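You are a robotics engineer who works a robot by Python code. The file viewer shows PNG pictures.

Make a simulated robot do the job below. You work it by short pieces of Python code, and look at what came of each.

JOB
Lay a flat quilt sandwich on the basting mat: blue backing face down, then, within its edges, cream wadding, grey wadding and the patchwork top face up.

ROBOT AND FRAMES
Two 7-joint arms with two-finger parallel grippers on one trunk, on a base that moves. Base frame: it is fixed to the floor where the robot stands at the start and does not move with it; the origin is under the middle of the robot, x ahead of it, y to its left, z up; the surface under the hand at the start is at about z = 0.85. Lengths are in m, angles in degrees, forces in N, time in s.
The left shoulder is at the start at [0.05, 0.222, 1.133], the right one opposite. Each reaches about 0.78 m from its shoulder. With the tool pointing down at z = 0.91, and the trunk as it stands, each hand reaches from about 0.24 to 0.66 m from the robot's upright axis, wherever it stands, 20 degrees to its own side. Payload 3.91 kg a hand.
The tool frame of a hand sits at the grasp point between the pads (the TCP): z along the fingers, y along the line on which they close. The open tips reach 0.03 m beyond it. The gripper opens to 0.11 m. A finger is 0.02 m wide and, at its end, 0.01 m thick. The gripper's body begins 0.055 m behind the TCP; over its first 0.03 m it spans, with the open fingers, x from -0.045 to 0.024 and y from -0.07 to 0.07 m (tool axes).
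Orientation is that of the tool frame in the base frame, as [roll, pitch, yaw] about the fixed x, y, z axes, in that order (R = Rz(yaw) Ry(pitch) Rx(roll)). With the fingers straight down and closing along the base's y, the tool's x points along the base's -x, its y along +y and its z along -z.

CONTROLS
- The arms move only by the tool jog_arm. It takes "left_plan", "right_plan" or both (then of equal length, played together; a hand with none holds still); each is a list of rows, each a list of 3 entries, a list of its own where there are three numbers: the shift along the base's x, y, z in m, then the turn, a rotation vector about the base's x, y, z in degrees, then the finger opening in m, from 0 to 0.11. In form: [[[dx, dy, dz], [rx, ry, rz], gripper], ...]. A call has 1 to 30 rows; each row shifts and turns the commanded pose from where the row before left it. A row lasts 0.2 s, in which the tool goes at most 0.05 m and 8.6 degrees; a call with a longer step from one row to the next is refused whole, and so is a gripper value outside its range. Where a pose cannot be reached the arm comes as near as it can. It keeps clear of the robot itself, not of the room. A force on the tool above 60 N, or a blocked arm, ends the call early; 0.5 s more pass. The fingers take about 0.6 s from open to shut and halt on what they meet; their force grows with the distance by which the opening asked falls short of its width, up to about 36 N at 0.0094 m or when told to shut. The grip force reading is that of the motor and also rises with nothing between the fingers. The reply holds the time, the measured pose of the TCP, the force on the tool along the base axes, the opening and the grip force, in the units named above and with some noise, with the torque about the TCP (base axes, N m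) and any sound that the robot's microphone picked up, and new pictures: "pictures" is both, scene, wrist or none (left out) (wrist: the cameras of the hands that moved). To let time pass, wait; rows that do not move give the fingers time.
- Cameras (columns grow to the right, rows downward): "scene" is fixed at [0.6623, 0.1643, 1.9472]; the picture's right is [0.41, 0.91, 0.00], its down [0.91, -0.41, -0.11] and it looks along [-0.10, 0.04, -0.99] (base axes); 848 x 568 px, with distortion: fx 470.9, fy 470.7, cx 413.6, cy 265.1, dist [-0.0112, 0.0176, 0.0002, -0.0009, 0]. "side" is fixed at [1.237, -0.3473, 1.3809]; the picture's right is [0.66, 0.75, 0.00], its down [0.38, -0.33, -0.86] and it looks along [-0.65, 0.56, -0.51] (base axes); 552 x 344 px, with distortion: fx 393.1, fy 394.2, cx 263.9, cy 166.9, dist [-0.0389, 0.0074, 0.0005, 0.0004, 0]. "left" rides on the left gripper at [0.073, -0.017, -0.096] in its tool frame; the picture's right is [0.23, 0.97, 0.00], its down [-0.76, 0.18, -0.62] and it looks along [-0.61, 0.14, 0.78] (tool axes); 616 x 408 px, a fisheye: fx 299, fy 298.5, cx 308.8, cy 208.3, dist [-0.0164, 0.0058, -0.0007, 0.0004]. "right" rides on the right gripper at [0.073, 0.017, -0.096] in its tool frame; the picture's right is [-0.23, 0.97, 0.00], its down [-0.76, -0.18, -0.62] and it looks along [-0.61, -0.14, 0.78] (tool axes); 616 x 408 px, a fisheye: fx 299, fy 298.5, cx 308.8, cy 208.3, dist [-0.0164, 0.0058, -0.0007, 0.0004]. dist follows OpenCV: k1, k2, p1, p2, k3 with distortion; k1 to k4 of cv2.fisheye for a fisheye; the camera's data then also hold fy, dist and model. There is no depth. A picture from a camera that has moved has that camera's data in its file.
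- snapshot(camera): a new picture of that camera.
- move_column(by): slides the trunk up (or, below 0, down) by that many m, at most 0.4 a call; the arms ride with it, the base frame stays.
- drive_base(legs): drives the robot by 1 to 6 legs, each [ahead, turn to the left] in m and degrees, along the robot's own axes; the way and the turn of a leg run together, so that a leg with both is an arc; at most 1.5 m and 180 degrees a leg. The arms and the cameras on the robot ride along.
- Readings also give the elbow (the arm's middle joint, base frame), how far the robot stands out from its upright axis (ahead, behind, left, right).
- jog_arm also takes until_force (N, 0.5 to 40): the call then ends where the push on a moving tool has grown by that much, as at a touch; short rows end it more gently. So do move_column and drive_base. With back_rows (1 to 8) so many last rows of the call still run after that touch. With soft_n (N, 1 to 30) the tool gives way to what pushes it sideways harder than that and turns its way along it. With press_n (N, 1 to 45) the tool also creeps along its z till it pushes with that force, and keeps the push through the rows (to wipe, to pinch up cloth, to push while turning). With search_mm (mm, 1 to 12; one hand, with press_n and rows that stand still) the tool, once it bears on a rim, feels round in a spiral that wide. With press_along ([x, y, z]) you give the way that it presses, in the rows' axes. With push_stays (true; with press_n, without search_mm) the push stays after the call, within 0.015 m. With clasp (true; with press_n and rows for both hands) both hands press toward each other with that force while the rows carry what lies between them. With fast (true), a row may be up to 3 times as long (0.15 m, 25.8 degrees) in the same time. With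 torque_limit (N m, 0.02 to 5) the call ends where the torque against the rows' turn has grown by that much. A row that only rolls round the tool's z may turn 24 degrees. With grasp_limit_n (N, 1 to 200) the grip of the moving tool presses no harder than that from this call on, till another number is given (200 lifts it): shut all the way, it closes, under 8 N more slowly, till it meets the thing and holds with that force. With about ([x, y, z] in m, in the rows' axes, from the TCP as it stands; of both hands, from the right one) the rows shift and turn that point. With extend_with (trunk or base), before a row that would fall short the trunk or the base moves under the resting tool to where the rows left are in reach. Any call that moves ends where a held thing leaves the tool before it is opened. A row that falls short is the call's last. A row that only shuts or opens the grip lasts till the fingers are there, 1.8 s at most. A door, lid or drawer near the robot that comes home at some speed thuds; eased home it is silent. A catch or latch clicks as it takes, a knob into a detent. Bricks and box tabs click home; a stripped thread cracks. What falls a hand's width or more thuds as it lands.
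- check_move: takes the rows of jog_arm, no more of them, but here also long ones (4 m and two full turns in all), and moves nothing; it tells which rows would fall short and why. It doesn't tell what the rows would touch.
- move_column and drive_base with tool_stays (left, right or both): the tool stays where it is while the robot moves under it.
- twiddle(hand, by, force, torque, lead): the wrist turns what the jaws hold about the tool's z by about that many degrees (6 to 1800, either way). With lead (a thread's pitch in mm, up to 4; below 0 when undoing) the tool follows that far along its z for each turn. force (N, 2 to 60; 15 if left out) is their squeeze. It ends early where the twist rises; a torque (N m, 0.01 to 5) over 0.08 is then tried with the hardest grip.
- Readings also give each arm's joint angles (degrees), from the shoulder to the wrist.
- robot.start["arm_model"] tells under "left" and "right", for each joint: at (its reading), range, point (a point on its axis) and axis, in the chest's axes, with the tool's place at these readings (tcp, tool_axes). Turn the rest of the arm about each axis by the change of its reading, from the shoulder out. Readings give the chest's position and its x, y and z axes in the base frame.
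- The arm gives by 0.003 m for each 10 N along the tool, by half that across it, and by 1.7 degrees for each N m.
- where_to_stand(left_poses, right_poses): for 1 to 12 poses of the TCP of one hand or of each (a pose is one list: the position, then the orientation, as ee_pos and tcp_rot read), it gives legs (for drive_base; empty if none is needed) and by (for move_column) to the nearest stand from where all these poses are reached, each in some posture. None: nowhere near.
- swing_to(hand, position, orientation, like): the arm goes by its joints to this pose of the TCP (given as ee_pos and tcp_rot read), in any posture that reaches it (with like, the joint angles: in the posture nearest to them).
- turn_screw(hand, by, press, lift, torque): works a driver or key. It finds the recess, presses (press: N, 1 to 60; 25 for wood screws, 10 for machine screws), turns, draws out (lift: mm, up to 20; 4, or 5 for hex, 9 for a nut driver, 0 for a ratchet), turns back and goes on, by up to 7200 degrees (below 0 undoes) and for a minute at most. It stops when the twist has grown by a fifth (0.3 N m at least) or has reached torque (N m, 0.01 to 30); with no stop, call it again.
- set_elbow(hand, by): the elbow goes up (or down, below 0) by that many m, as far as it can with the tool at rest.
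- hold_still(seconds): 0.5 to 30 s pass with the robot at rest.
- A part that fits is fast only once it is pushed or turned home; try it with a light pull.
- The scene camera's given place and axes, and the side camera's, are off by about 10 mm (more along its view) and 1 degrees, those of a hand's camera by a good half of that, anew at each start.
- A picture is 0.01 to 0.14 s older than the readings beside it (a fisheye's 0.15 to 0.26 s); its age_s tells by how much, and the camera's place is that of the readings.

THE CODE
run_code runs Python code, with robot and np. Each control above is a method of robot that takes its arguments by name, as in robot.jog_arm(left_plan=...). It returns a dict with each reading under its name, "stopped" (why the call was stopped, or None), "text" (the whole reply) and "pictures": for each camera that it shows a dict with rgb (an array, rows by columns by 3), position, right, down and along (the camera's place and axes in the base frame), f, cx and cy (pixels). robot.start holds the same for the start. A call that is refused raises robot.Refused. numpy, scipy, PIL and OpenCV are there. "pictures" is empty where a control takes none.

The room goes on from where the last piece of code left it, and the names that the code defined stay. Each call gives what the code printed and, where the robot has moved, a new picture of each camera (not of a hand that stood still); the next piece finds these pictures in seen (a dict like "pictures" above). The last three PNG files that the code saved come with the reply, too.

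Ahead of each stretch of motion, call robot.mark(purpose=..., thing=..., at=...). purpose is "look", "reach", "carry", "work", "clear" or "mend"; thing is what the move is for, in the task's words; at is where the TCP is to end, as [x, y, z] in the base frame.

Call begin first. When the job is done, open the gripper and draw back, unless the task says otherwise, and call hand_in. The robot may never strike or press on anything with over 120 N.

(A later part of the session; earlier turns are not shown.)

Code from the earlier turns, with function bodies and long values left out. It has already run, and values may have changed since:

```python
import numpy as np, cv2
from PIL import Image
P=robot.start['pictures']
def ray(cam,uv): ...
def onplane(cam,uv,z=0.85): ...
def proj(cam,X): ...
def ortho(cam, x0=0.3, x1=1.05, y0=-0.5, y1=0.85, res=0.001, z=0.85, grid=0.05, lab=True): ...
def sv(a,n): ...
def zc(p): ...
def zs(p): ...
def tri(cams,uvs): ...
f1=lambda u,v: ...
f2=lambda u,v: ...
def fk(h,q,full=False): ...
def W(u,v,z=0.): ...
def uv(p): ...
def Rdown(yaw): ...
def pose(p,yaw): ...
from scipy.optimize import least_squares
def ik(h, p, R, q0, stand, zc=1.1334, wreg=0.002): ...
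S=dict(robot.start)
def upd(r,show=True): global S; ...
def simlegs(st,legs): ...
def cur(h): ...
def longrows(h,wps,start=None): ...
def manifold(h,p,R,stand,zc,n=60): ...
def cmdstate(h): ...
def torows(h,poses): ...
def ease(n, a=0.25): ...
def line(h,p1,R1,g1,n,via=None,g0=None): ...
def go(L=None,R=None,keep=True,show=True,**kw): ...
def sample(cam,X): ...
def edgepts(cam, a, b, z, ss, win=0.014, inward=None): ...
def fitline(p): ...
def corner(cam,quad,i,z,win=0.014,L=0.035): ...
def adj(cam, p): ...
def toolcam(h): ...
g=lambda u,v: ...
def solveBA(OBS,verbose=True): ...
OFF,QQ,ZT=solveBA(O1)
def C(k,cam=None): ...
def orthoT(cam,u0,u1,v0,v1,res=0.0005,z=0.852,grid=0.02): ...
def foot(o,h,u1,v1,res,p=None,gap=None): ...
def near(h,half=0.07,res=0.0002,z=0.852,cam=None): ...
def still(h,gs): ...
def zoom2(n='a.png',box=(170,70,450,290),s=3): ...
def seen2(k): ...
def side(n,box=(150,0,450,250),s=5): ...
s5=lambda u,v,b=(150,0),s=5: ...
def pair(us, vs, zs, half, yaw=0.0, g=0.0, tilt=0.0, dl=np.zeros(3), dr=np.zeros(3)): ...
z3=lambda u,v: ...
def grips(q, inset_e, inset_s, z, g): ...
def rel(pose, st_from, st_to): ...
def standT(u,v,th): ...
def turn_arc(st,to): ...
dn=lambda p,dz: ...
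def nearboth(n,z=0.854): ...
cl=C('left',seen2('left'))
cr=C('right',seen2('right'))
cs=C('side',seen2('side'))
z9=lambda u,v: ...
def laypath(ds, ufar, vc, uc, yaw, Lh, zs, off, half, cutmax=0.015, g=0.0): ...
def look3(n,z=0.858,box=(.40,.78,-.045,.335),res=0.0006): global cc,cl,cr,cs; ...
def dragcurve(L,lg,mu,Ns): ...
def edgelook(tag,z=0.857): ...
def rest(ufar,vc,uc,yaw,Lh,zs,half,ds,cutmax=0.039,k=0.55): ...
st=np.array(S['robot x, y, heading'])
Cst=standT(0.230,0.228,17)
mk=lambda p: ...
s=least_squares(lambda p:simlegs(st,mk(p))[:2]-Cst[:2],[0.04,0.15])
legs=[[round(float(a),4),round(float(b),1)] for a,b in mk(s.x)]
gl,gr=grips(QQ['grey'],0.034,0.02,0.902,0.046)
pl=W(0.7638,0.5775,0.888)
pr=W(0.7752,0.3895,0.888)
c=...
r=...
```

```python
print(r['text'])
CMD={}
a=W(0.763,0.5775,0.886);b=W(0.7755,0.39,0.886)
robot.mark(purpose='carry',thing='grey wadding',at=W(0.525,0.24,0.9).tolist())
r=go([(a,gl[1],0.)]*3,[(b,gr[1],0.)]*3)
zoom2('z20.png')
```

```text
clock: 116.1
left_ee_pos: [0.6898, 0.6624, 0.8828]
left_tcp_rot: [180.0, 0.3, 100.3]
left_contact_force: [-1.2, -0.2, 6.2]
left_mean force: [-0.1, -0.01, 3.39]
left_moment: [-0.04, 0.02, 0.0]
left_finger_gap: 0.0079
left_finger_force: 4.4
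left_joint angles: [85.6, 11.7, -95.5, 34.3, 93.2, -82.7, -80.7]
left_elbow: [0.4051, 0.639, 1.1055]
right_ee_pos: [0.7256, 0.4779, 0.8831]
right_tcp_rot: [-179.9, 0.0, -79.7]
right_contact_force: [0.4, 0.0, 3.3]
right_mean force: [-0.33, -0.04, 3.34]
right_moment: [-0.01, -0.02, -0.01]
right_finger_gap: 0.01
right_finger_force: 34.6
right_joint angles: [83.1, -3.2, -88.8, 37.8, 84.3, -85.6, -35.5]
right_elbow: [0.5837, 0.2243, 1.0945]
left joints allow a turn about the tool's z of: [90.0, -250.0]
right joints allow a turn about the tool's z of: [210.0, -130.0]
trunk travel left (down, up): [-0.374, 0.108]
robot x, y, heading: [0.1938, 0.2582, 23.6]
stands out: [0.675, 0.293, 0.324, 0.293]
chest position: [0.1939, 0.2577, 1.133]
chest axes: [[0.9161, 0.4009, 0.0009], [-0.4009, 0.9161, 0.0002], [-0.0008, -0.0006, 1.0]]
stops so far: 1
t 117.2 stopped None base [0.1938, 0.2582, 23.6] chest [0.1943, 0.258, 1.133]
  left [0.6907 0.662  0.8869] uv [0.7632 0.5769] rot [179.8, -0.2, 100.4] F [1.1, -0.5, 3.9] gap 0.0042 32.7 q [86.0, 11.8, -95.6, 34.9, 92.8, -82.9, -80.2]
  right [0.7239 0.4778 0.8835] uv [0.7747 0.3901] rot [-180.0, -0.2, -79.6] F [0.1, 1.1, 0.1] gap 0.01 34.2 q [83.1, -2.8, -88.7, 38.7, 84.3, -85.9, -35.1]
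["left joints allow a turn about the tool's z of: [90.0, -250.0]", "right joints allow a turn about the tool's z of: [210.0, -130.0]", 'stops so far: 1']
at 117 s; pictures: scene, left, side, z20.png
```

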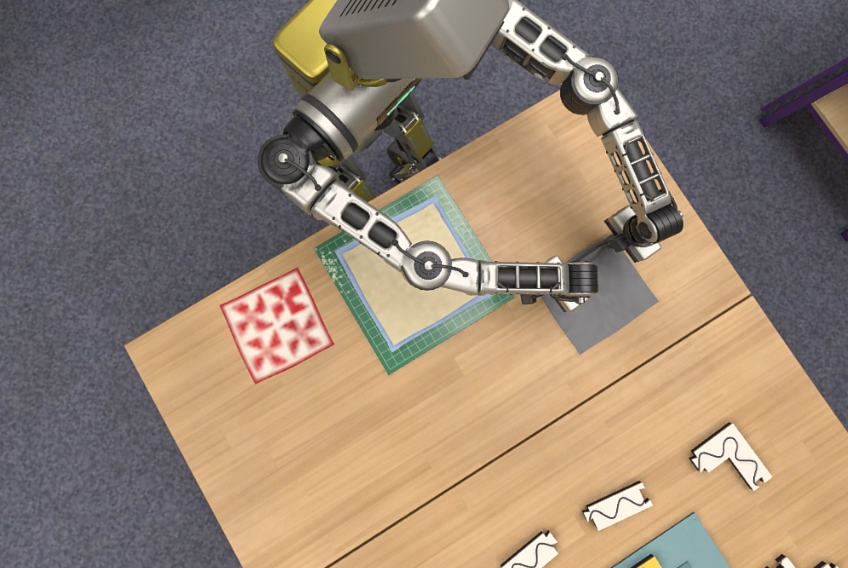

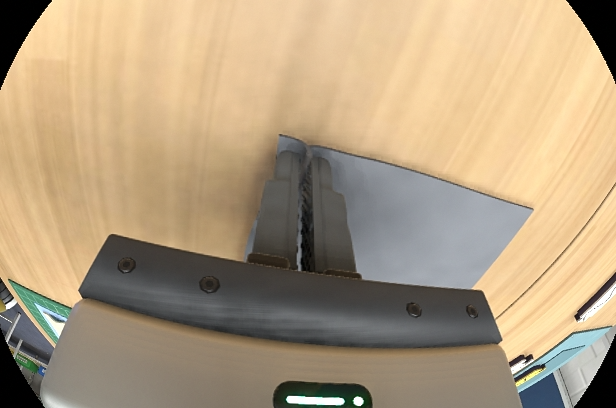

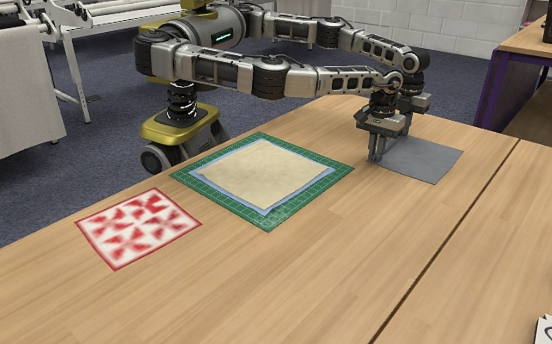

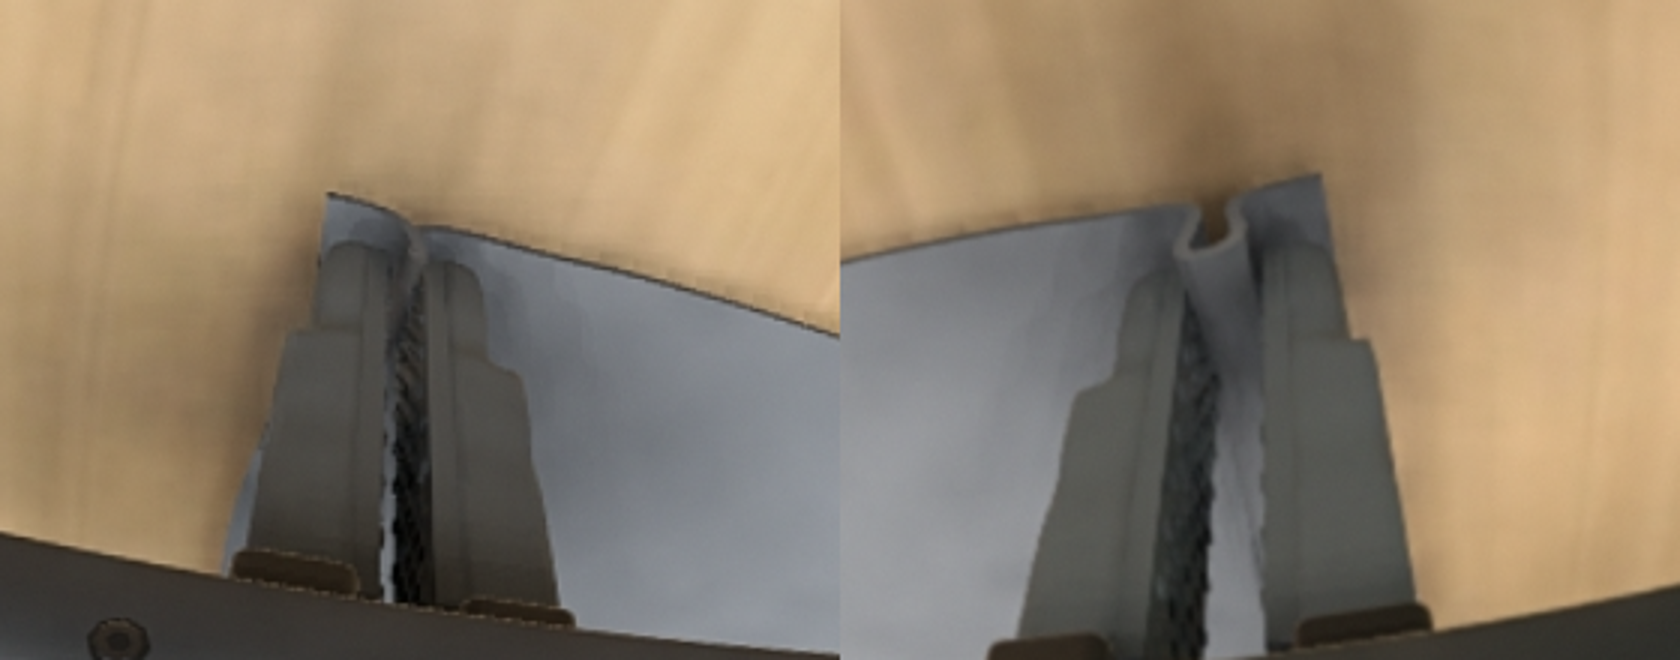

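```python
st=np.array(S['robot x, y, heading'])
legs=[[-0.062,-25.0]];A3=simlegs(st,legs);print(uv(A3[:2]),A3)
pa,pb=CMD['left'][0],CMD['right'][0]
half=np.linalg.norm((pa-pb)[:2])/2-0.0007;print(half)
Lt,Rt=pair([0.70],0.144,1.085,half,yaw=-1.3)
a,b=rel(Lt[0],st,A3),rel(Rt[0],st,A3)
ca=uv((a[0]+b[0])/2);c0=uv((pa+pb)/2);print(c0,ca)
s=ease(20,0.3)
sz=np.clip(s/0.72,0,1);sz=1-(1-sz)**1.4
sh=np.clip((s-0.4)/0.6,0,1)**1.6
yaw0=3.7;yaw1=st[2]-A3[2]-1.3
L,R=pair(c0[0]+(ca[0]-c0[0])*sh-0.012*np.sin(np.pi*s),c0[1]+(ca[1]-c0[1])*sh,0.886+(1.085-0.886)*sz,half,yaw=yaw0+(yaw1-yaw0)*sh)
c=robot.check_move(left_plan=torows('left',L),right_plan=torows('right',R));print(c['text'])
if 'every row' in c['text']:
    r=go(L,R)
    if not r['stopped'] and min(r['left_finger_gap'],r['right_finger_gap'])>0.001:
        r=upd(robot.drive_base(legs=legs));CMD={}
        side('s21.png',(130,30,400,260),5)
```

```text
[0.1613 0.2291] [ 0.1334  0.2464 -1.4   ]
0.09325810236483066
[0.7693 0.4838] [0.7468 0.3844]
every row is in reach
t 121.6 stopped None base [0.1938, 0.2582, 23.6] chest [0.196, 0.2586, 1.1306]
  left [0.649  0.5512 1.0823] uv [0.7089 0.4717] rot [179.8, -0.2, 120.1] F [-0.1, 0.7, -0.3] gap 0.0038 31.2 q [105.8, 15.1, -88.8, 62.2, 100.9, -101.8, -35.1]
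  right [0.7422 0.3872 1.0825] uv [0.7823 0.298 ] rot [-180.0, -0.3, -59.5] F [-0.8, 0.0, 0.0] gap 0.0101 33.4 q [101.0, 13.9, -79.9, 55.7, 91.7, -106.6, -53.9]
["left joints allow a turn about the tool's z of: [130.0, -210.0]", "right joints allow a turn about the tool's z of: [220.0, -110.0]", 'stops so far: 1']
t 123.7 stopped None base [0.136, 0.2492, -1.0] chest [0.135, 0.2484, 1.1303]
  left [0.6698 0.3179 1.0833] uv [0.7023 0.2376] rot [179.9, -0.3, 95.3] F [0.2, 0.5, 0.2] gap 0.0038 31.1 q [105.7, 15.0, -88.7, 62.0, 100.8, -101.9, -35.1]
  right [0.6855 0.1344 1.0823] uv [0.6965 0.0535] rot [180.0, -0.2, -84.6] F [0.1, 0.9, 1.1] gap 0.0099 33.8 q [101.0, 13.7, -79.9, 55.4, 91.6, -106.6, -54.0]
at 124 s; pictures: scene, right, left, side, s21.png
```

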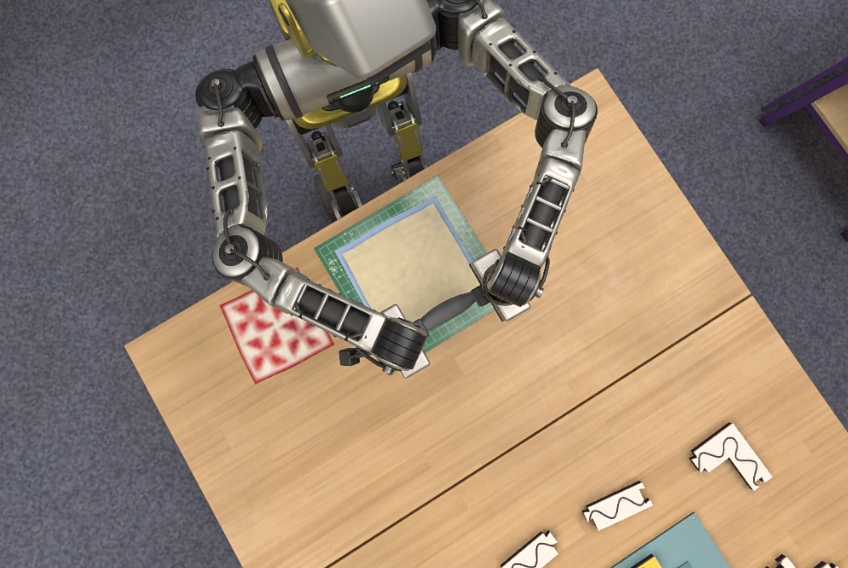

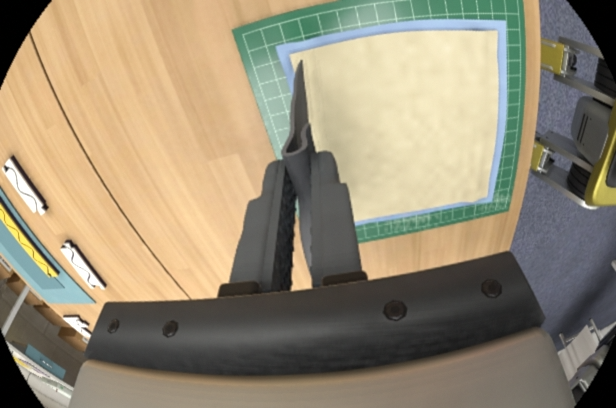

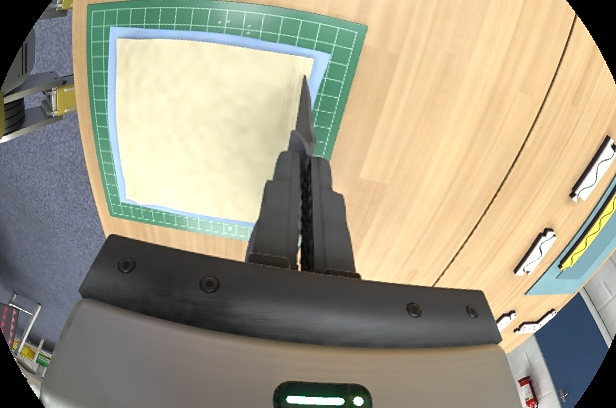

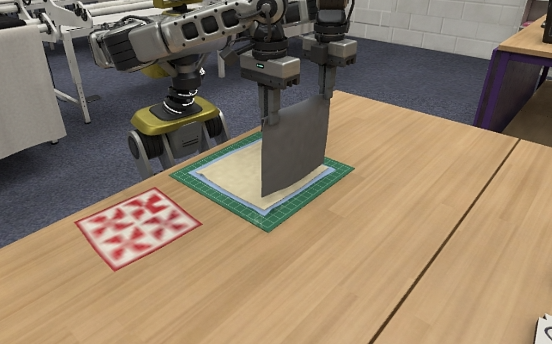

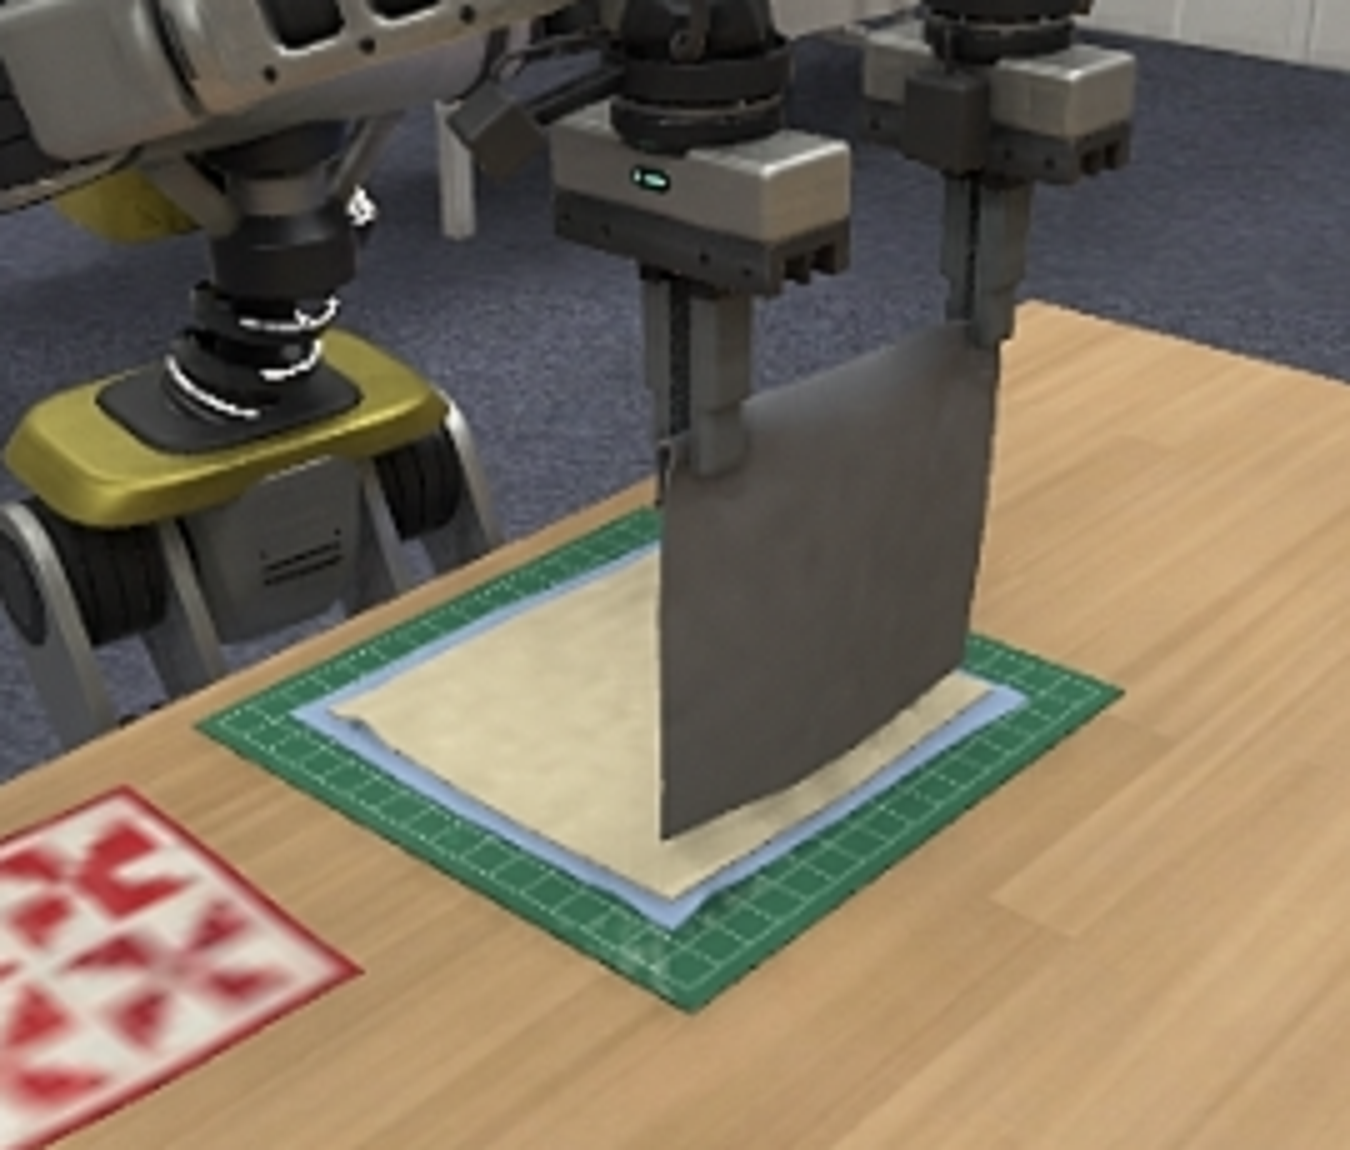

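```python
look3('o22.png',z=0.858)
a=np.hstack([c['rgb'][30:190,250:370] for c in (cl,cr)]);Image.fromarray(a).resize((1440,960),Image.BICUBIC).save('z22.png')
Image.fromarray(cs['rgb']).crop((240,140,360,230)).resize((1440,1080),Image.BICUBIC).save('s22.png')
```

```text
at 125 s; pictures: o22.png, z22.png, s22.png
```

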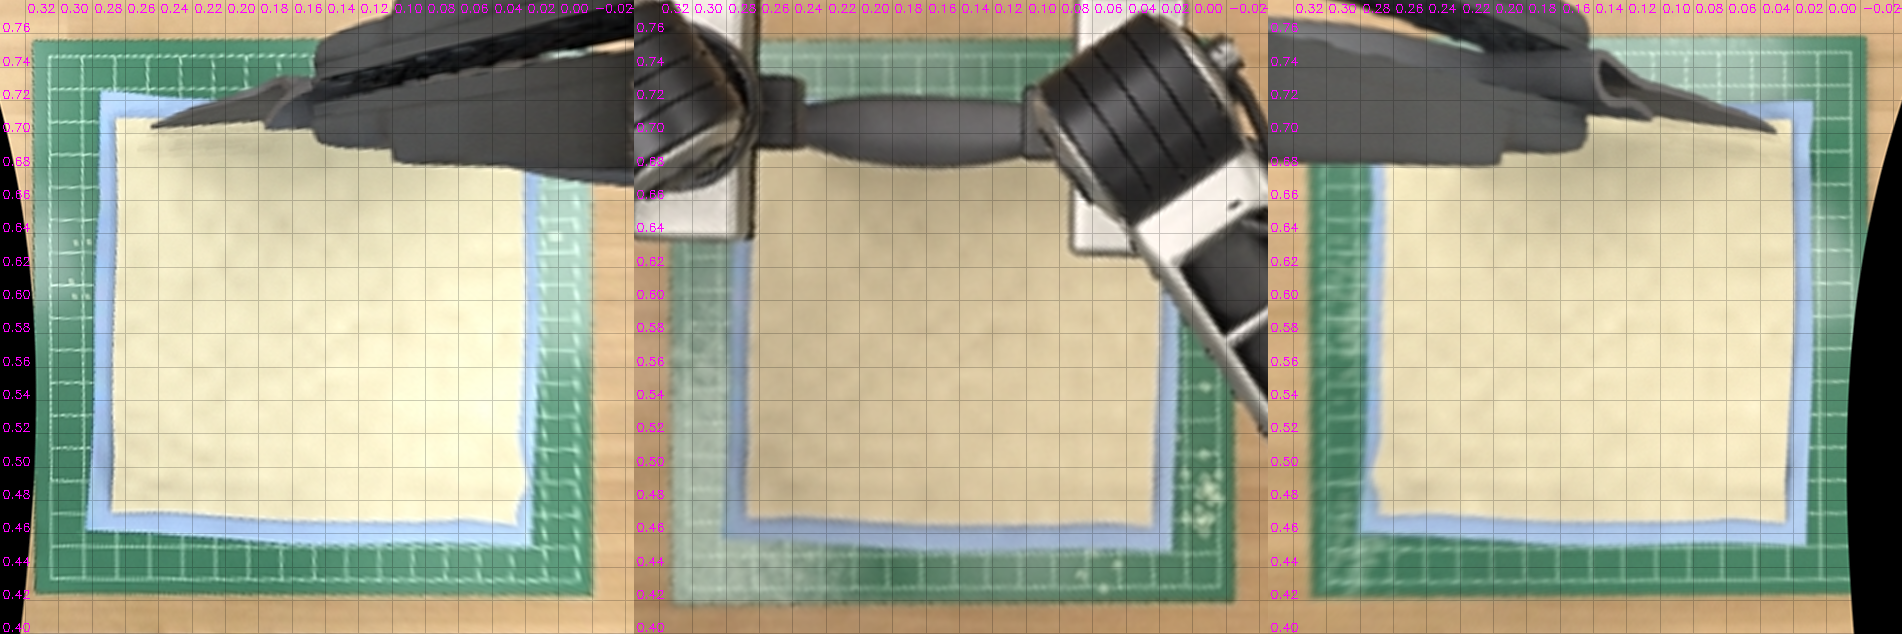

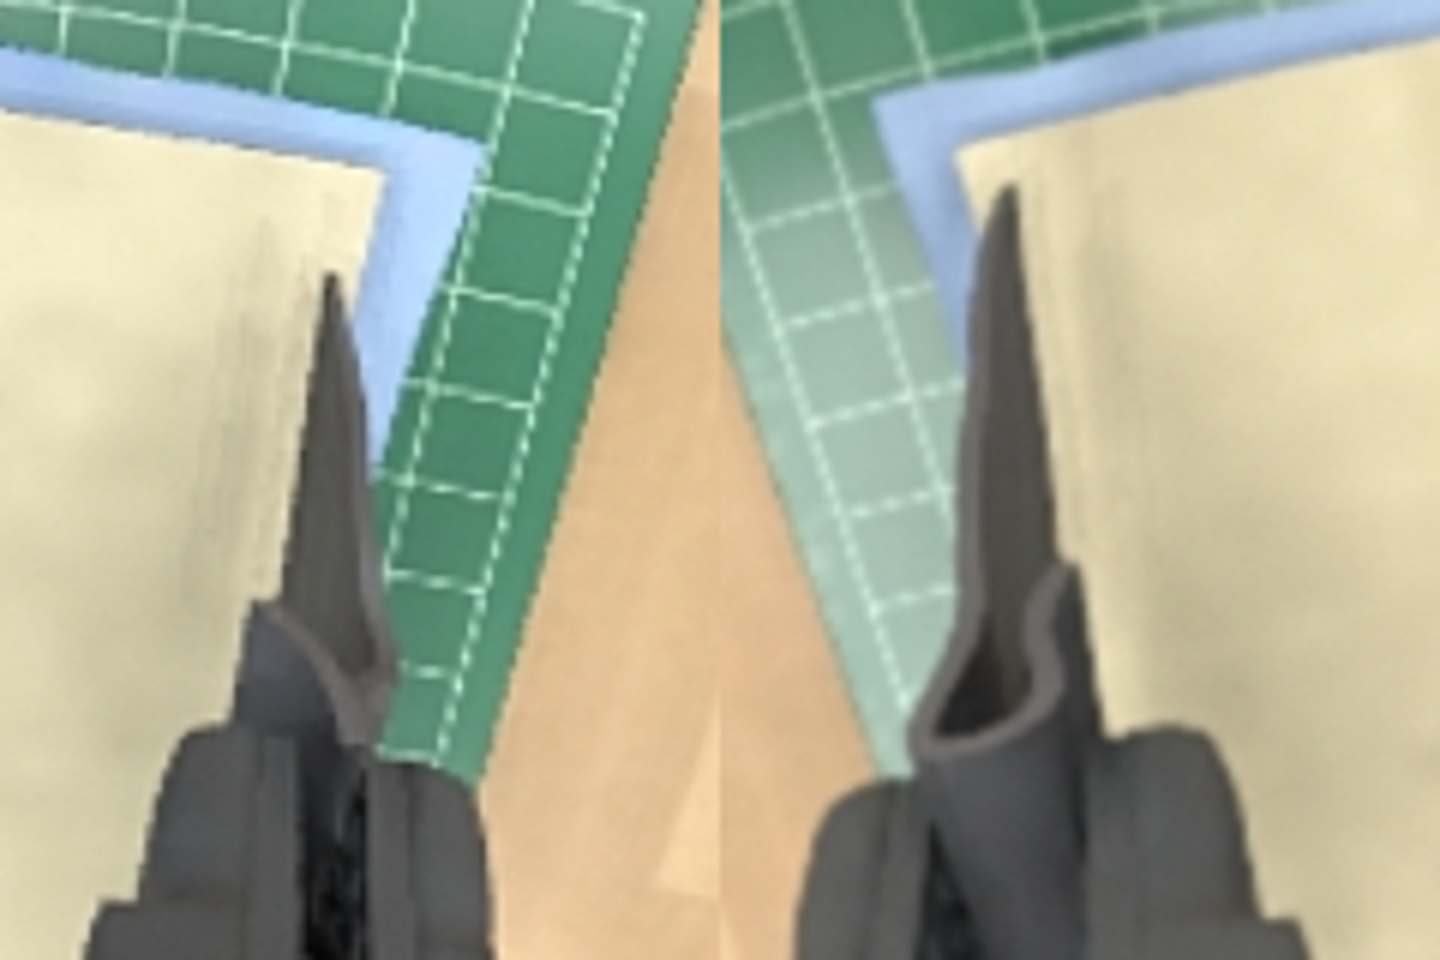

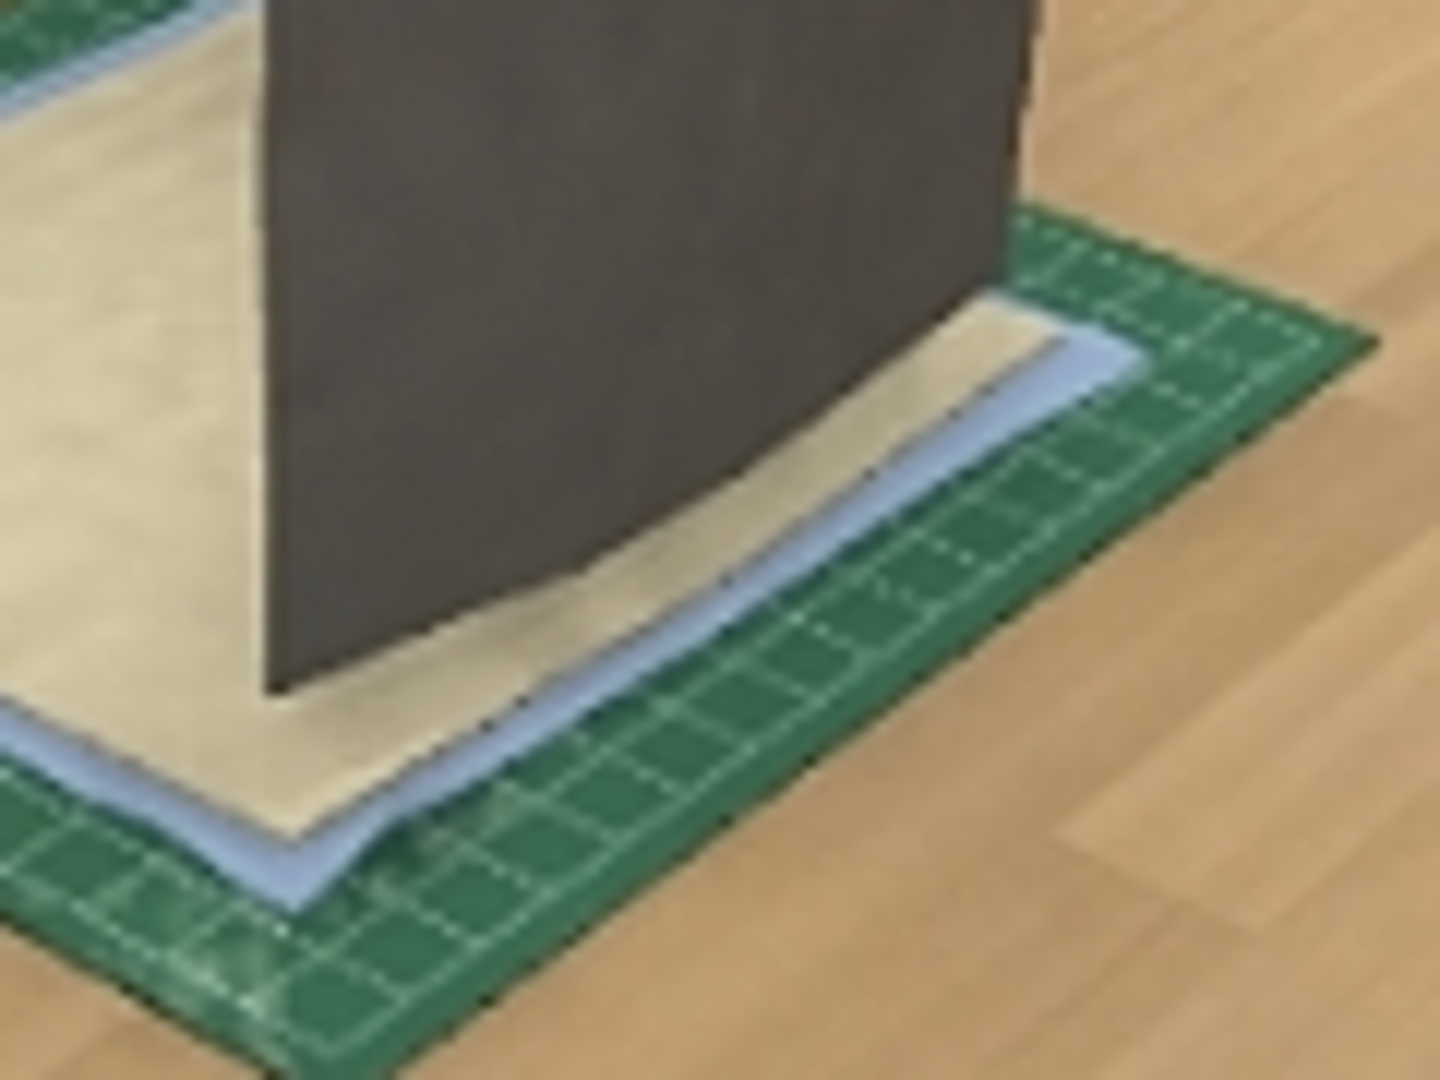

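```python
a=tri([cs,cl],[s5(1005,277,(240,140),12),z9(331,272)]);b=tri([cs,cr],[s5(270,697,(240,140),12),z9(1012,183)])
print(uv(a),a[2],uv(b),b[2],np.linalg.norm(a-b))
a=tri([cs,cl],[s5(1068,330,(240,140),12),z9(385,174)]);b=tri([cs,cr],[s5(295,836,(240,140),12),z9(955,148)])
print('cream corners',uv(a),a[2],uv(b),b[2],np.linalg.norm(a-b))
for z in (0.870,0.874,0.878):
    print(z,uv(onplane(cs,[s5(u,v,(240,140),12) for u,v in((430,630),(585,570),(740,475),(870,375))],z)).round(4).tolist())
sv(orthoT(C('scene',P['scene']),.70,1.0,.335,.635,z=0.8545,res=0.0004,grid=0.02),'o23.png')
```

```text
[0.7025 0.2491] 0.8778150730206552 [0.6978 0.0251] 0.8859914430333523 0.22419992943879397
cream corners [0.7089 0.2654] 0.8601476607090419 [0.7076 0.0204] 0.862383634013801 0.2450075179019012
0.87 [[0.6898, 0.0777], [0.6989, 0.1132], [0.7004, 0.1602], [0.6969, 0.2085]]
0.874 [[0.6937, 0.0733], [0.7026, 0.1084], [0.7041, 0.1551], [0.7007, 0.2031]]
0.878 [[0.6975, 0.0688], [0.7064, 0.1037], [0.7079, 0.15], [0.7045, 0.1976]]
at 125 s; pictures: o23.png
```

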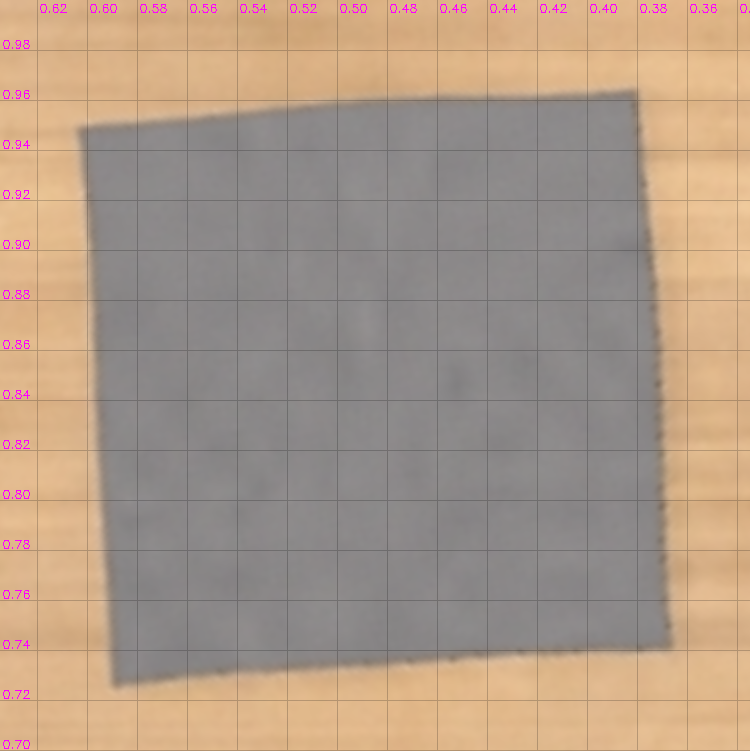

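```python
CMD={}
hg=0.0925;dLR=0.0036
def pair2(us,vs,zs,yaw,w,g=0.):
    # w=0: length difference is in height, w=1: along the table
    us,vs,zs,w,g=np.broadcast_arrays(us,vs,zs,w,g);L=[];R=[]
    for u,v,z,k,gg in zip(us,vs,zs,w,g):
        d=np.array([-k*dLR,0,(1-k)*dLR]);l,r_=pair([u],v,z,hg,yaw=yaw,g=gg,dl=d,dr=-d);L+=l;R+=r_
    return L,R
L,R=pair2([0.699,0.6985,0.698],0.1455,[1.079,1.072,1.068],-0.9,0)
r=go(L,R,show=True)
cl=C('left',seen2('left'));cr=C('right',seen2('right'));cs=C('side',seen2('side'))
a=np.hstack([c['rgb'][30:190,250:370] for c in (cl,cr)]);Image.fromarray(a).resize((1440,960),Image.BICUBIC).save('z24.png')
Image.fromarray(cs['rgb']).crop((240,140,360,230)).resize((1440,1080),Image.BICUBIC).save('s24.png')
```

```text
t 125.7 stopped None base [0.1358, 0.2492, -1.1] chest [0.135, 0.2485, 1.1303]
  left [0.6679 0.3199 1.0708] uv [0.7007 0.2398] rot [-179.9, 0.0, 95.9] F [-0.1, 0.7, 0.6] gap 0.0038 31.1 q [104.4, 16.2, -88.7, 64.4, 100.5, -100.7, -33.4]
  right [0.6873 0.1331 1.0647] uv [0.6981 0.052 ] rot [180.0, -0.2, -84.0] F [-0.3, 0.2, 0.5] gap 0.0099 34.6 q [99.1, 14.7, -80.1, 57.4, 90.7, -105.1, -53.8]
["left joints allow a turn about the tool's z of: [140.0, -210.0]", "right joints allow a turn about the tool's z of: [220.0, -110.0]", 'stops so far: 1']
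at 126 s; pictures: scene, right, left, side, z24.png, s24.png
```

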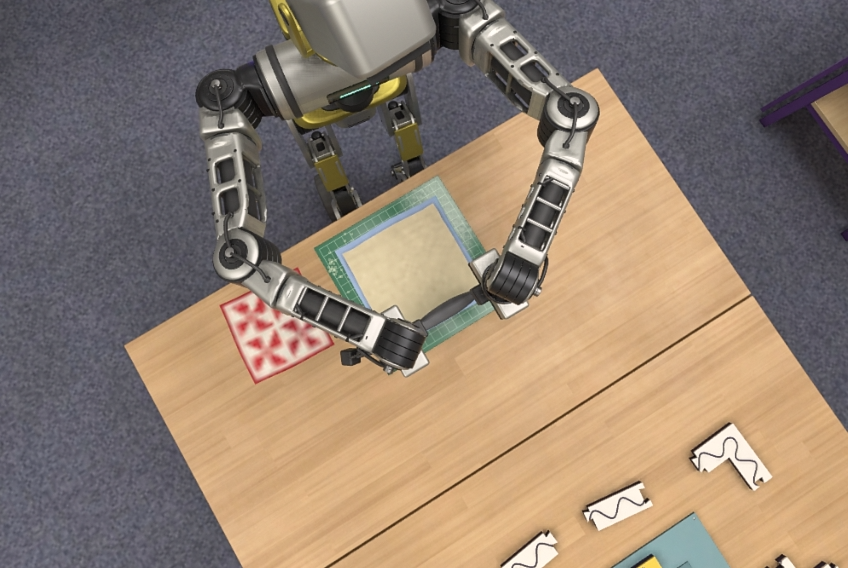

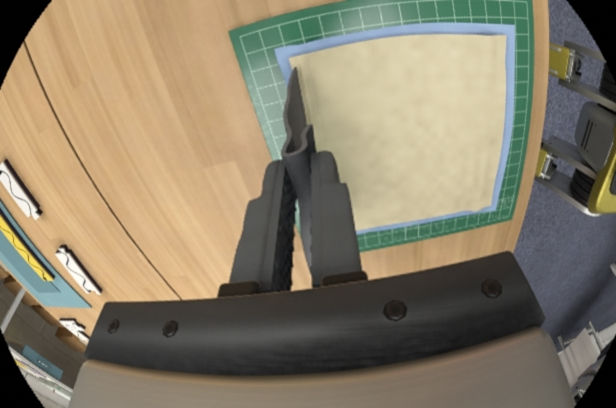

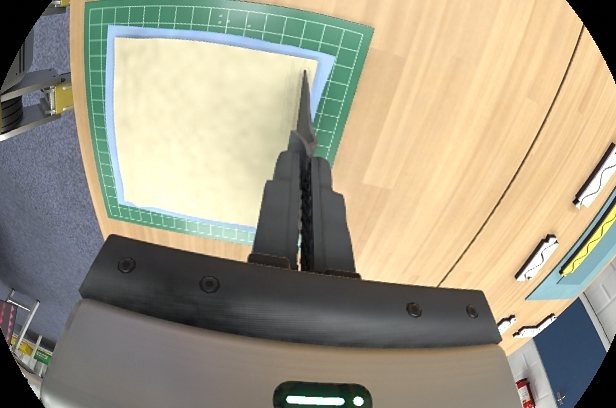

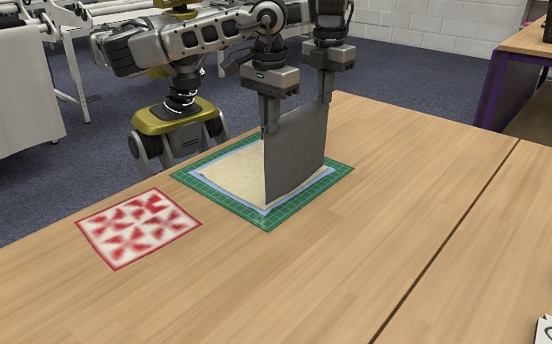

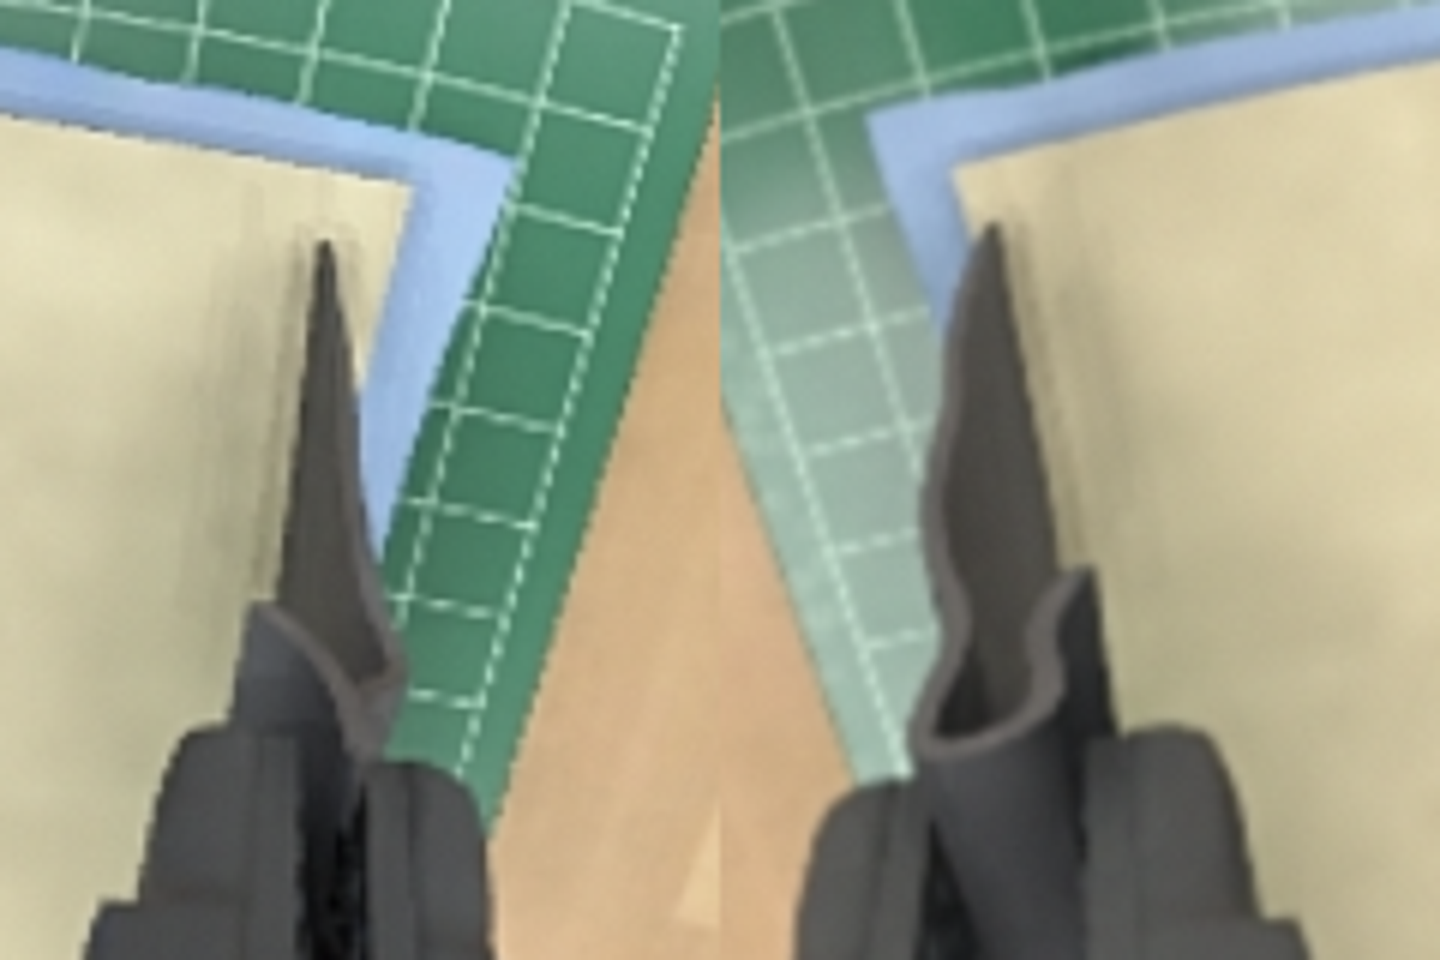

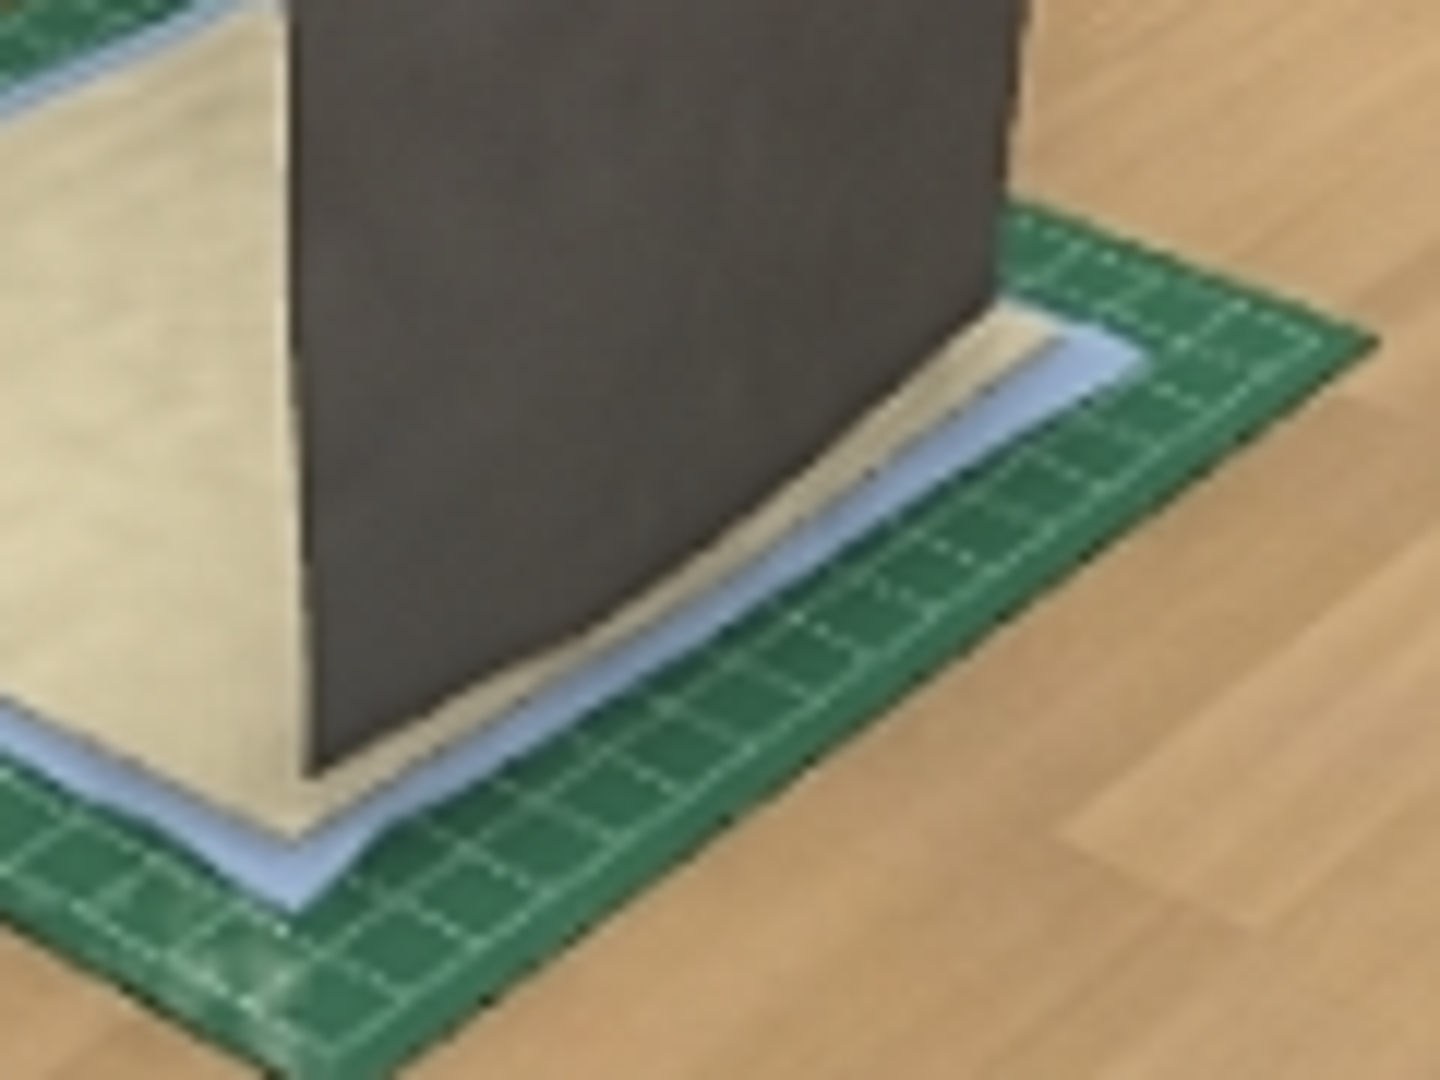

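```python
a=tri([cs,cl],[s5(995,305,(240,140),12),z9(325,238)]);b=tri([cs,cr],[s5(310,779,(240,140),12),z9(993,222)])
print(uv(a),a[2],uv(b),b[2],np.linalg.norm(a-b))
clear=(a[2]+b[2])/2-0.8587;vb=uv((a+b)/2)[1];print(clear,vb)
z0=1.068-clear   # hand height at which the corners would touch
cs_=np.array([0.0039,0.0022,0.0012,0.0004,-0.0001,-0.0011,-0.003,-0.0056,-0.0076])
Xr=np.array([0,0.0045,0.0125,0.0205,0.0255,0.0295,0.0345,0.0395,0.0425])
vh=0.1455+(0.1432-vb);print(z0,vh)
if 0.004<clear<0.012 and abs(vh-0.1455)<0.006:
    L,R=pair2(0.6975-Xr,vh,z0+cs_,-0.9,0.05)
    r=go(L,R)
    edgelook('25',z=0.860)
```

```text
[0.6961 0.2553] 0.8658261759244539 [0.7021 0.0294] 0.8672586699298588 0.22604313825963912
0.007842422927156312 0.14236151884961384
1.0601575770728437 0.14633848115038614
t 128.1 stopped None base [0.1358, 0.2492, -1.1] chest [0.1349, 0.2484, 1.1303]
  left [0.6247 0.3151 1.0551] uv [0.6572 0.2401] rot [-179.9, 0.0, 95.9] F [0.3, -0.2, 0.3] gap 0.0038 31.4 q [103.0, 21.6, -87.5, 80.0, 100.9, -99.1, -23.2]
  right [0.6438 0.1283 1.0495] uv [0.6544 0.0523] rot [180.0, -0.2, -84.0] F [-0.5, 0.2, -0.6] gap 0.0099 34.3 q [96.2, 22.6, -78.5, 75.4, 91.9, -105.0, -43.8]
["left joints allow a turn about the tool's z of: [150.0, -200.0]", "right joints allow a turn about the tool's z of: [210.0, -120.0]", 'stops so far: 1']
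at 129 s; pictures: scene, right, left, side, o25.png, z25.png, s25.png
```

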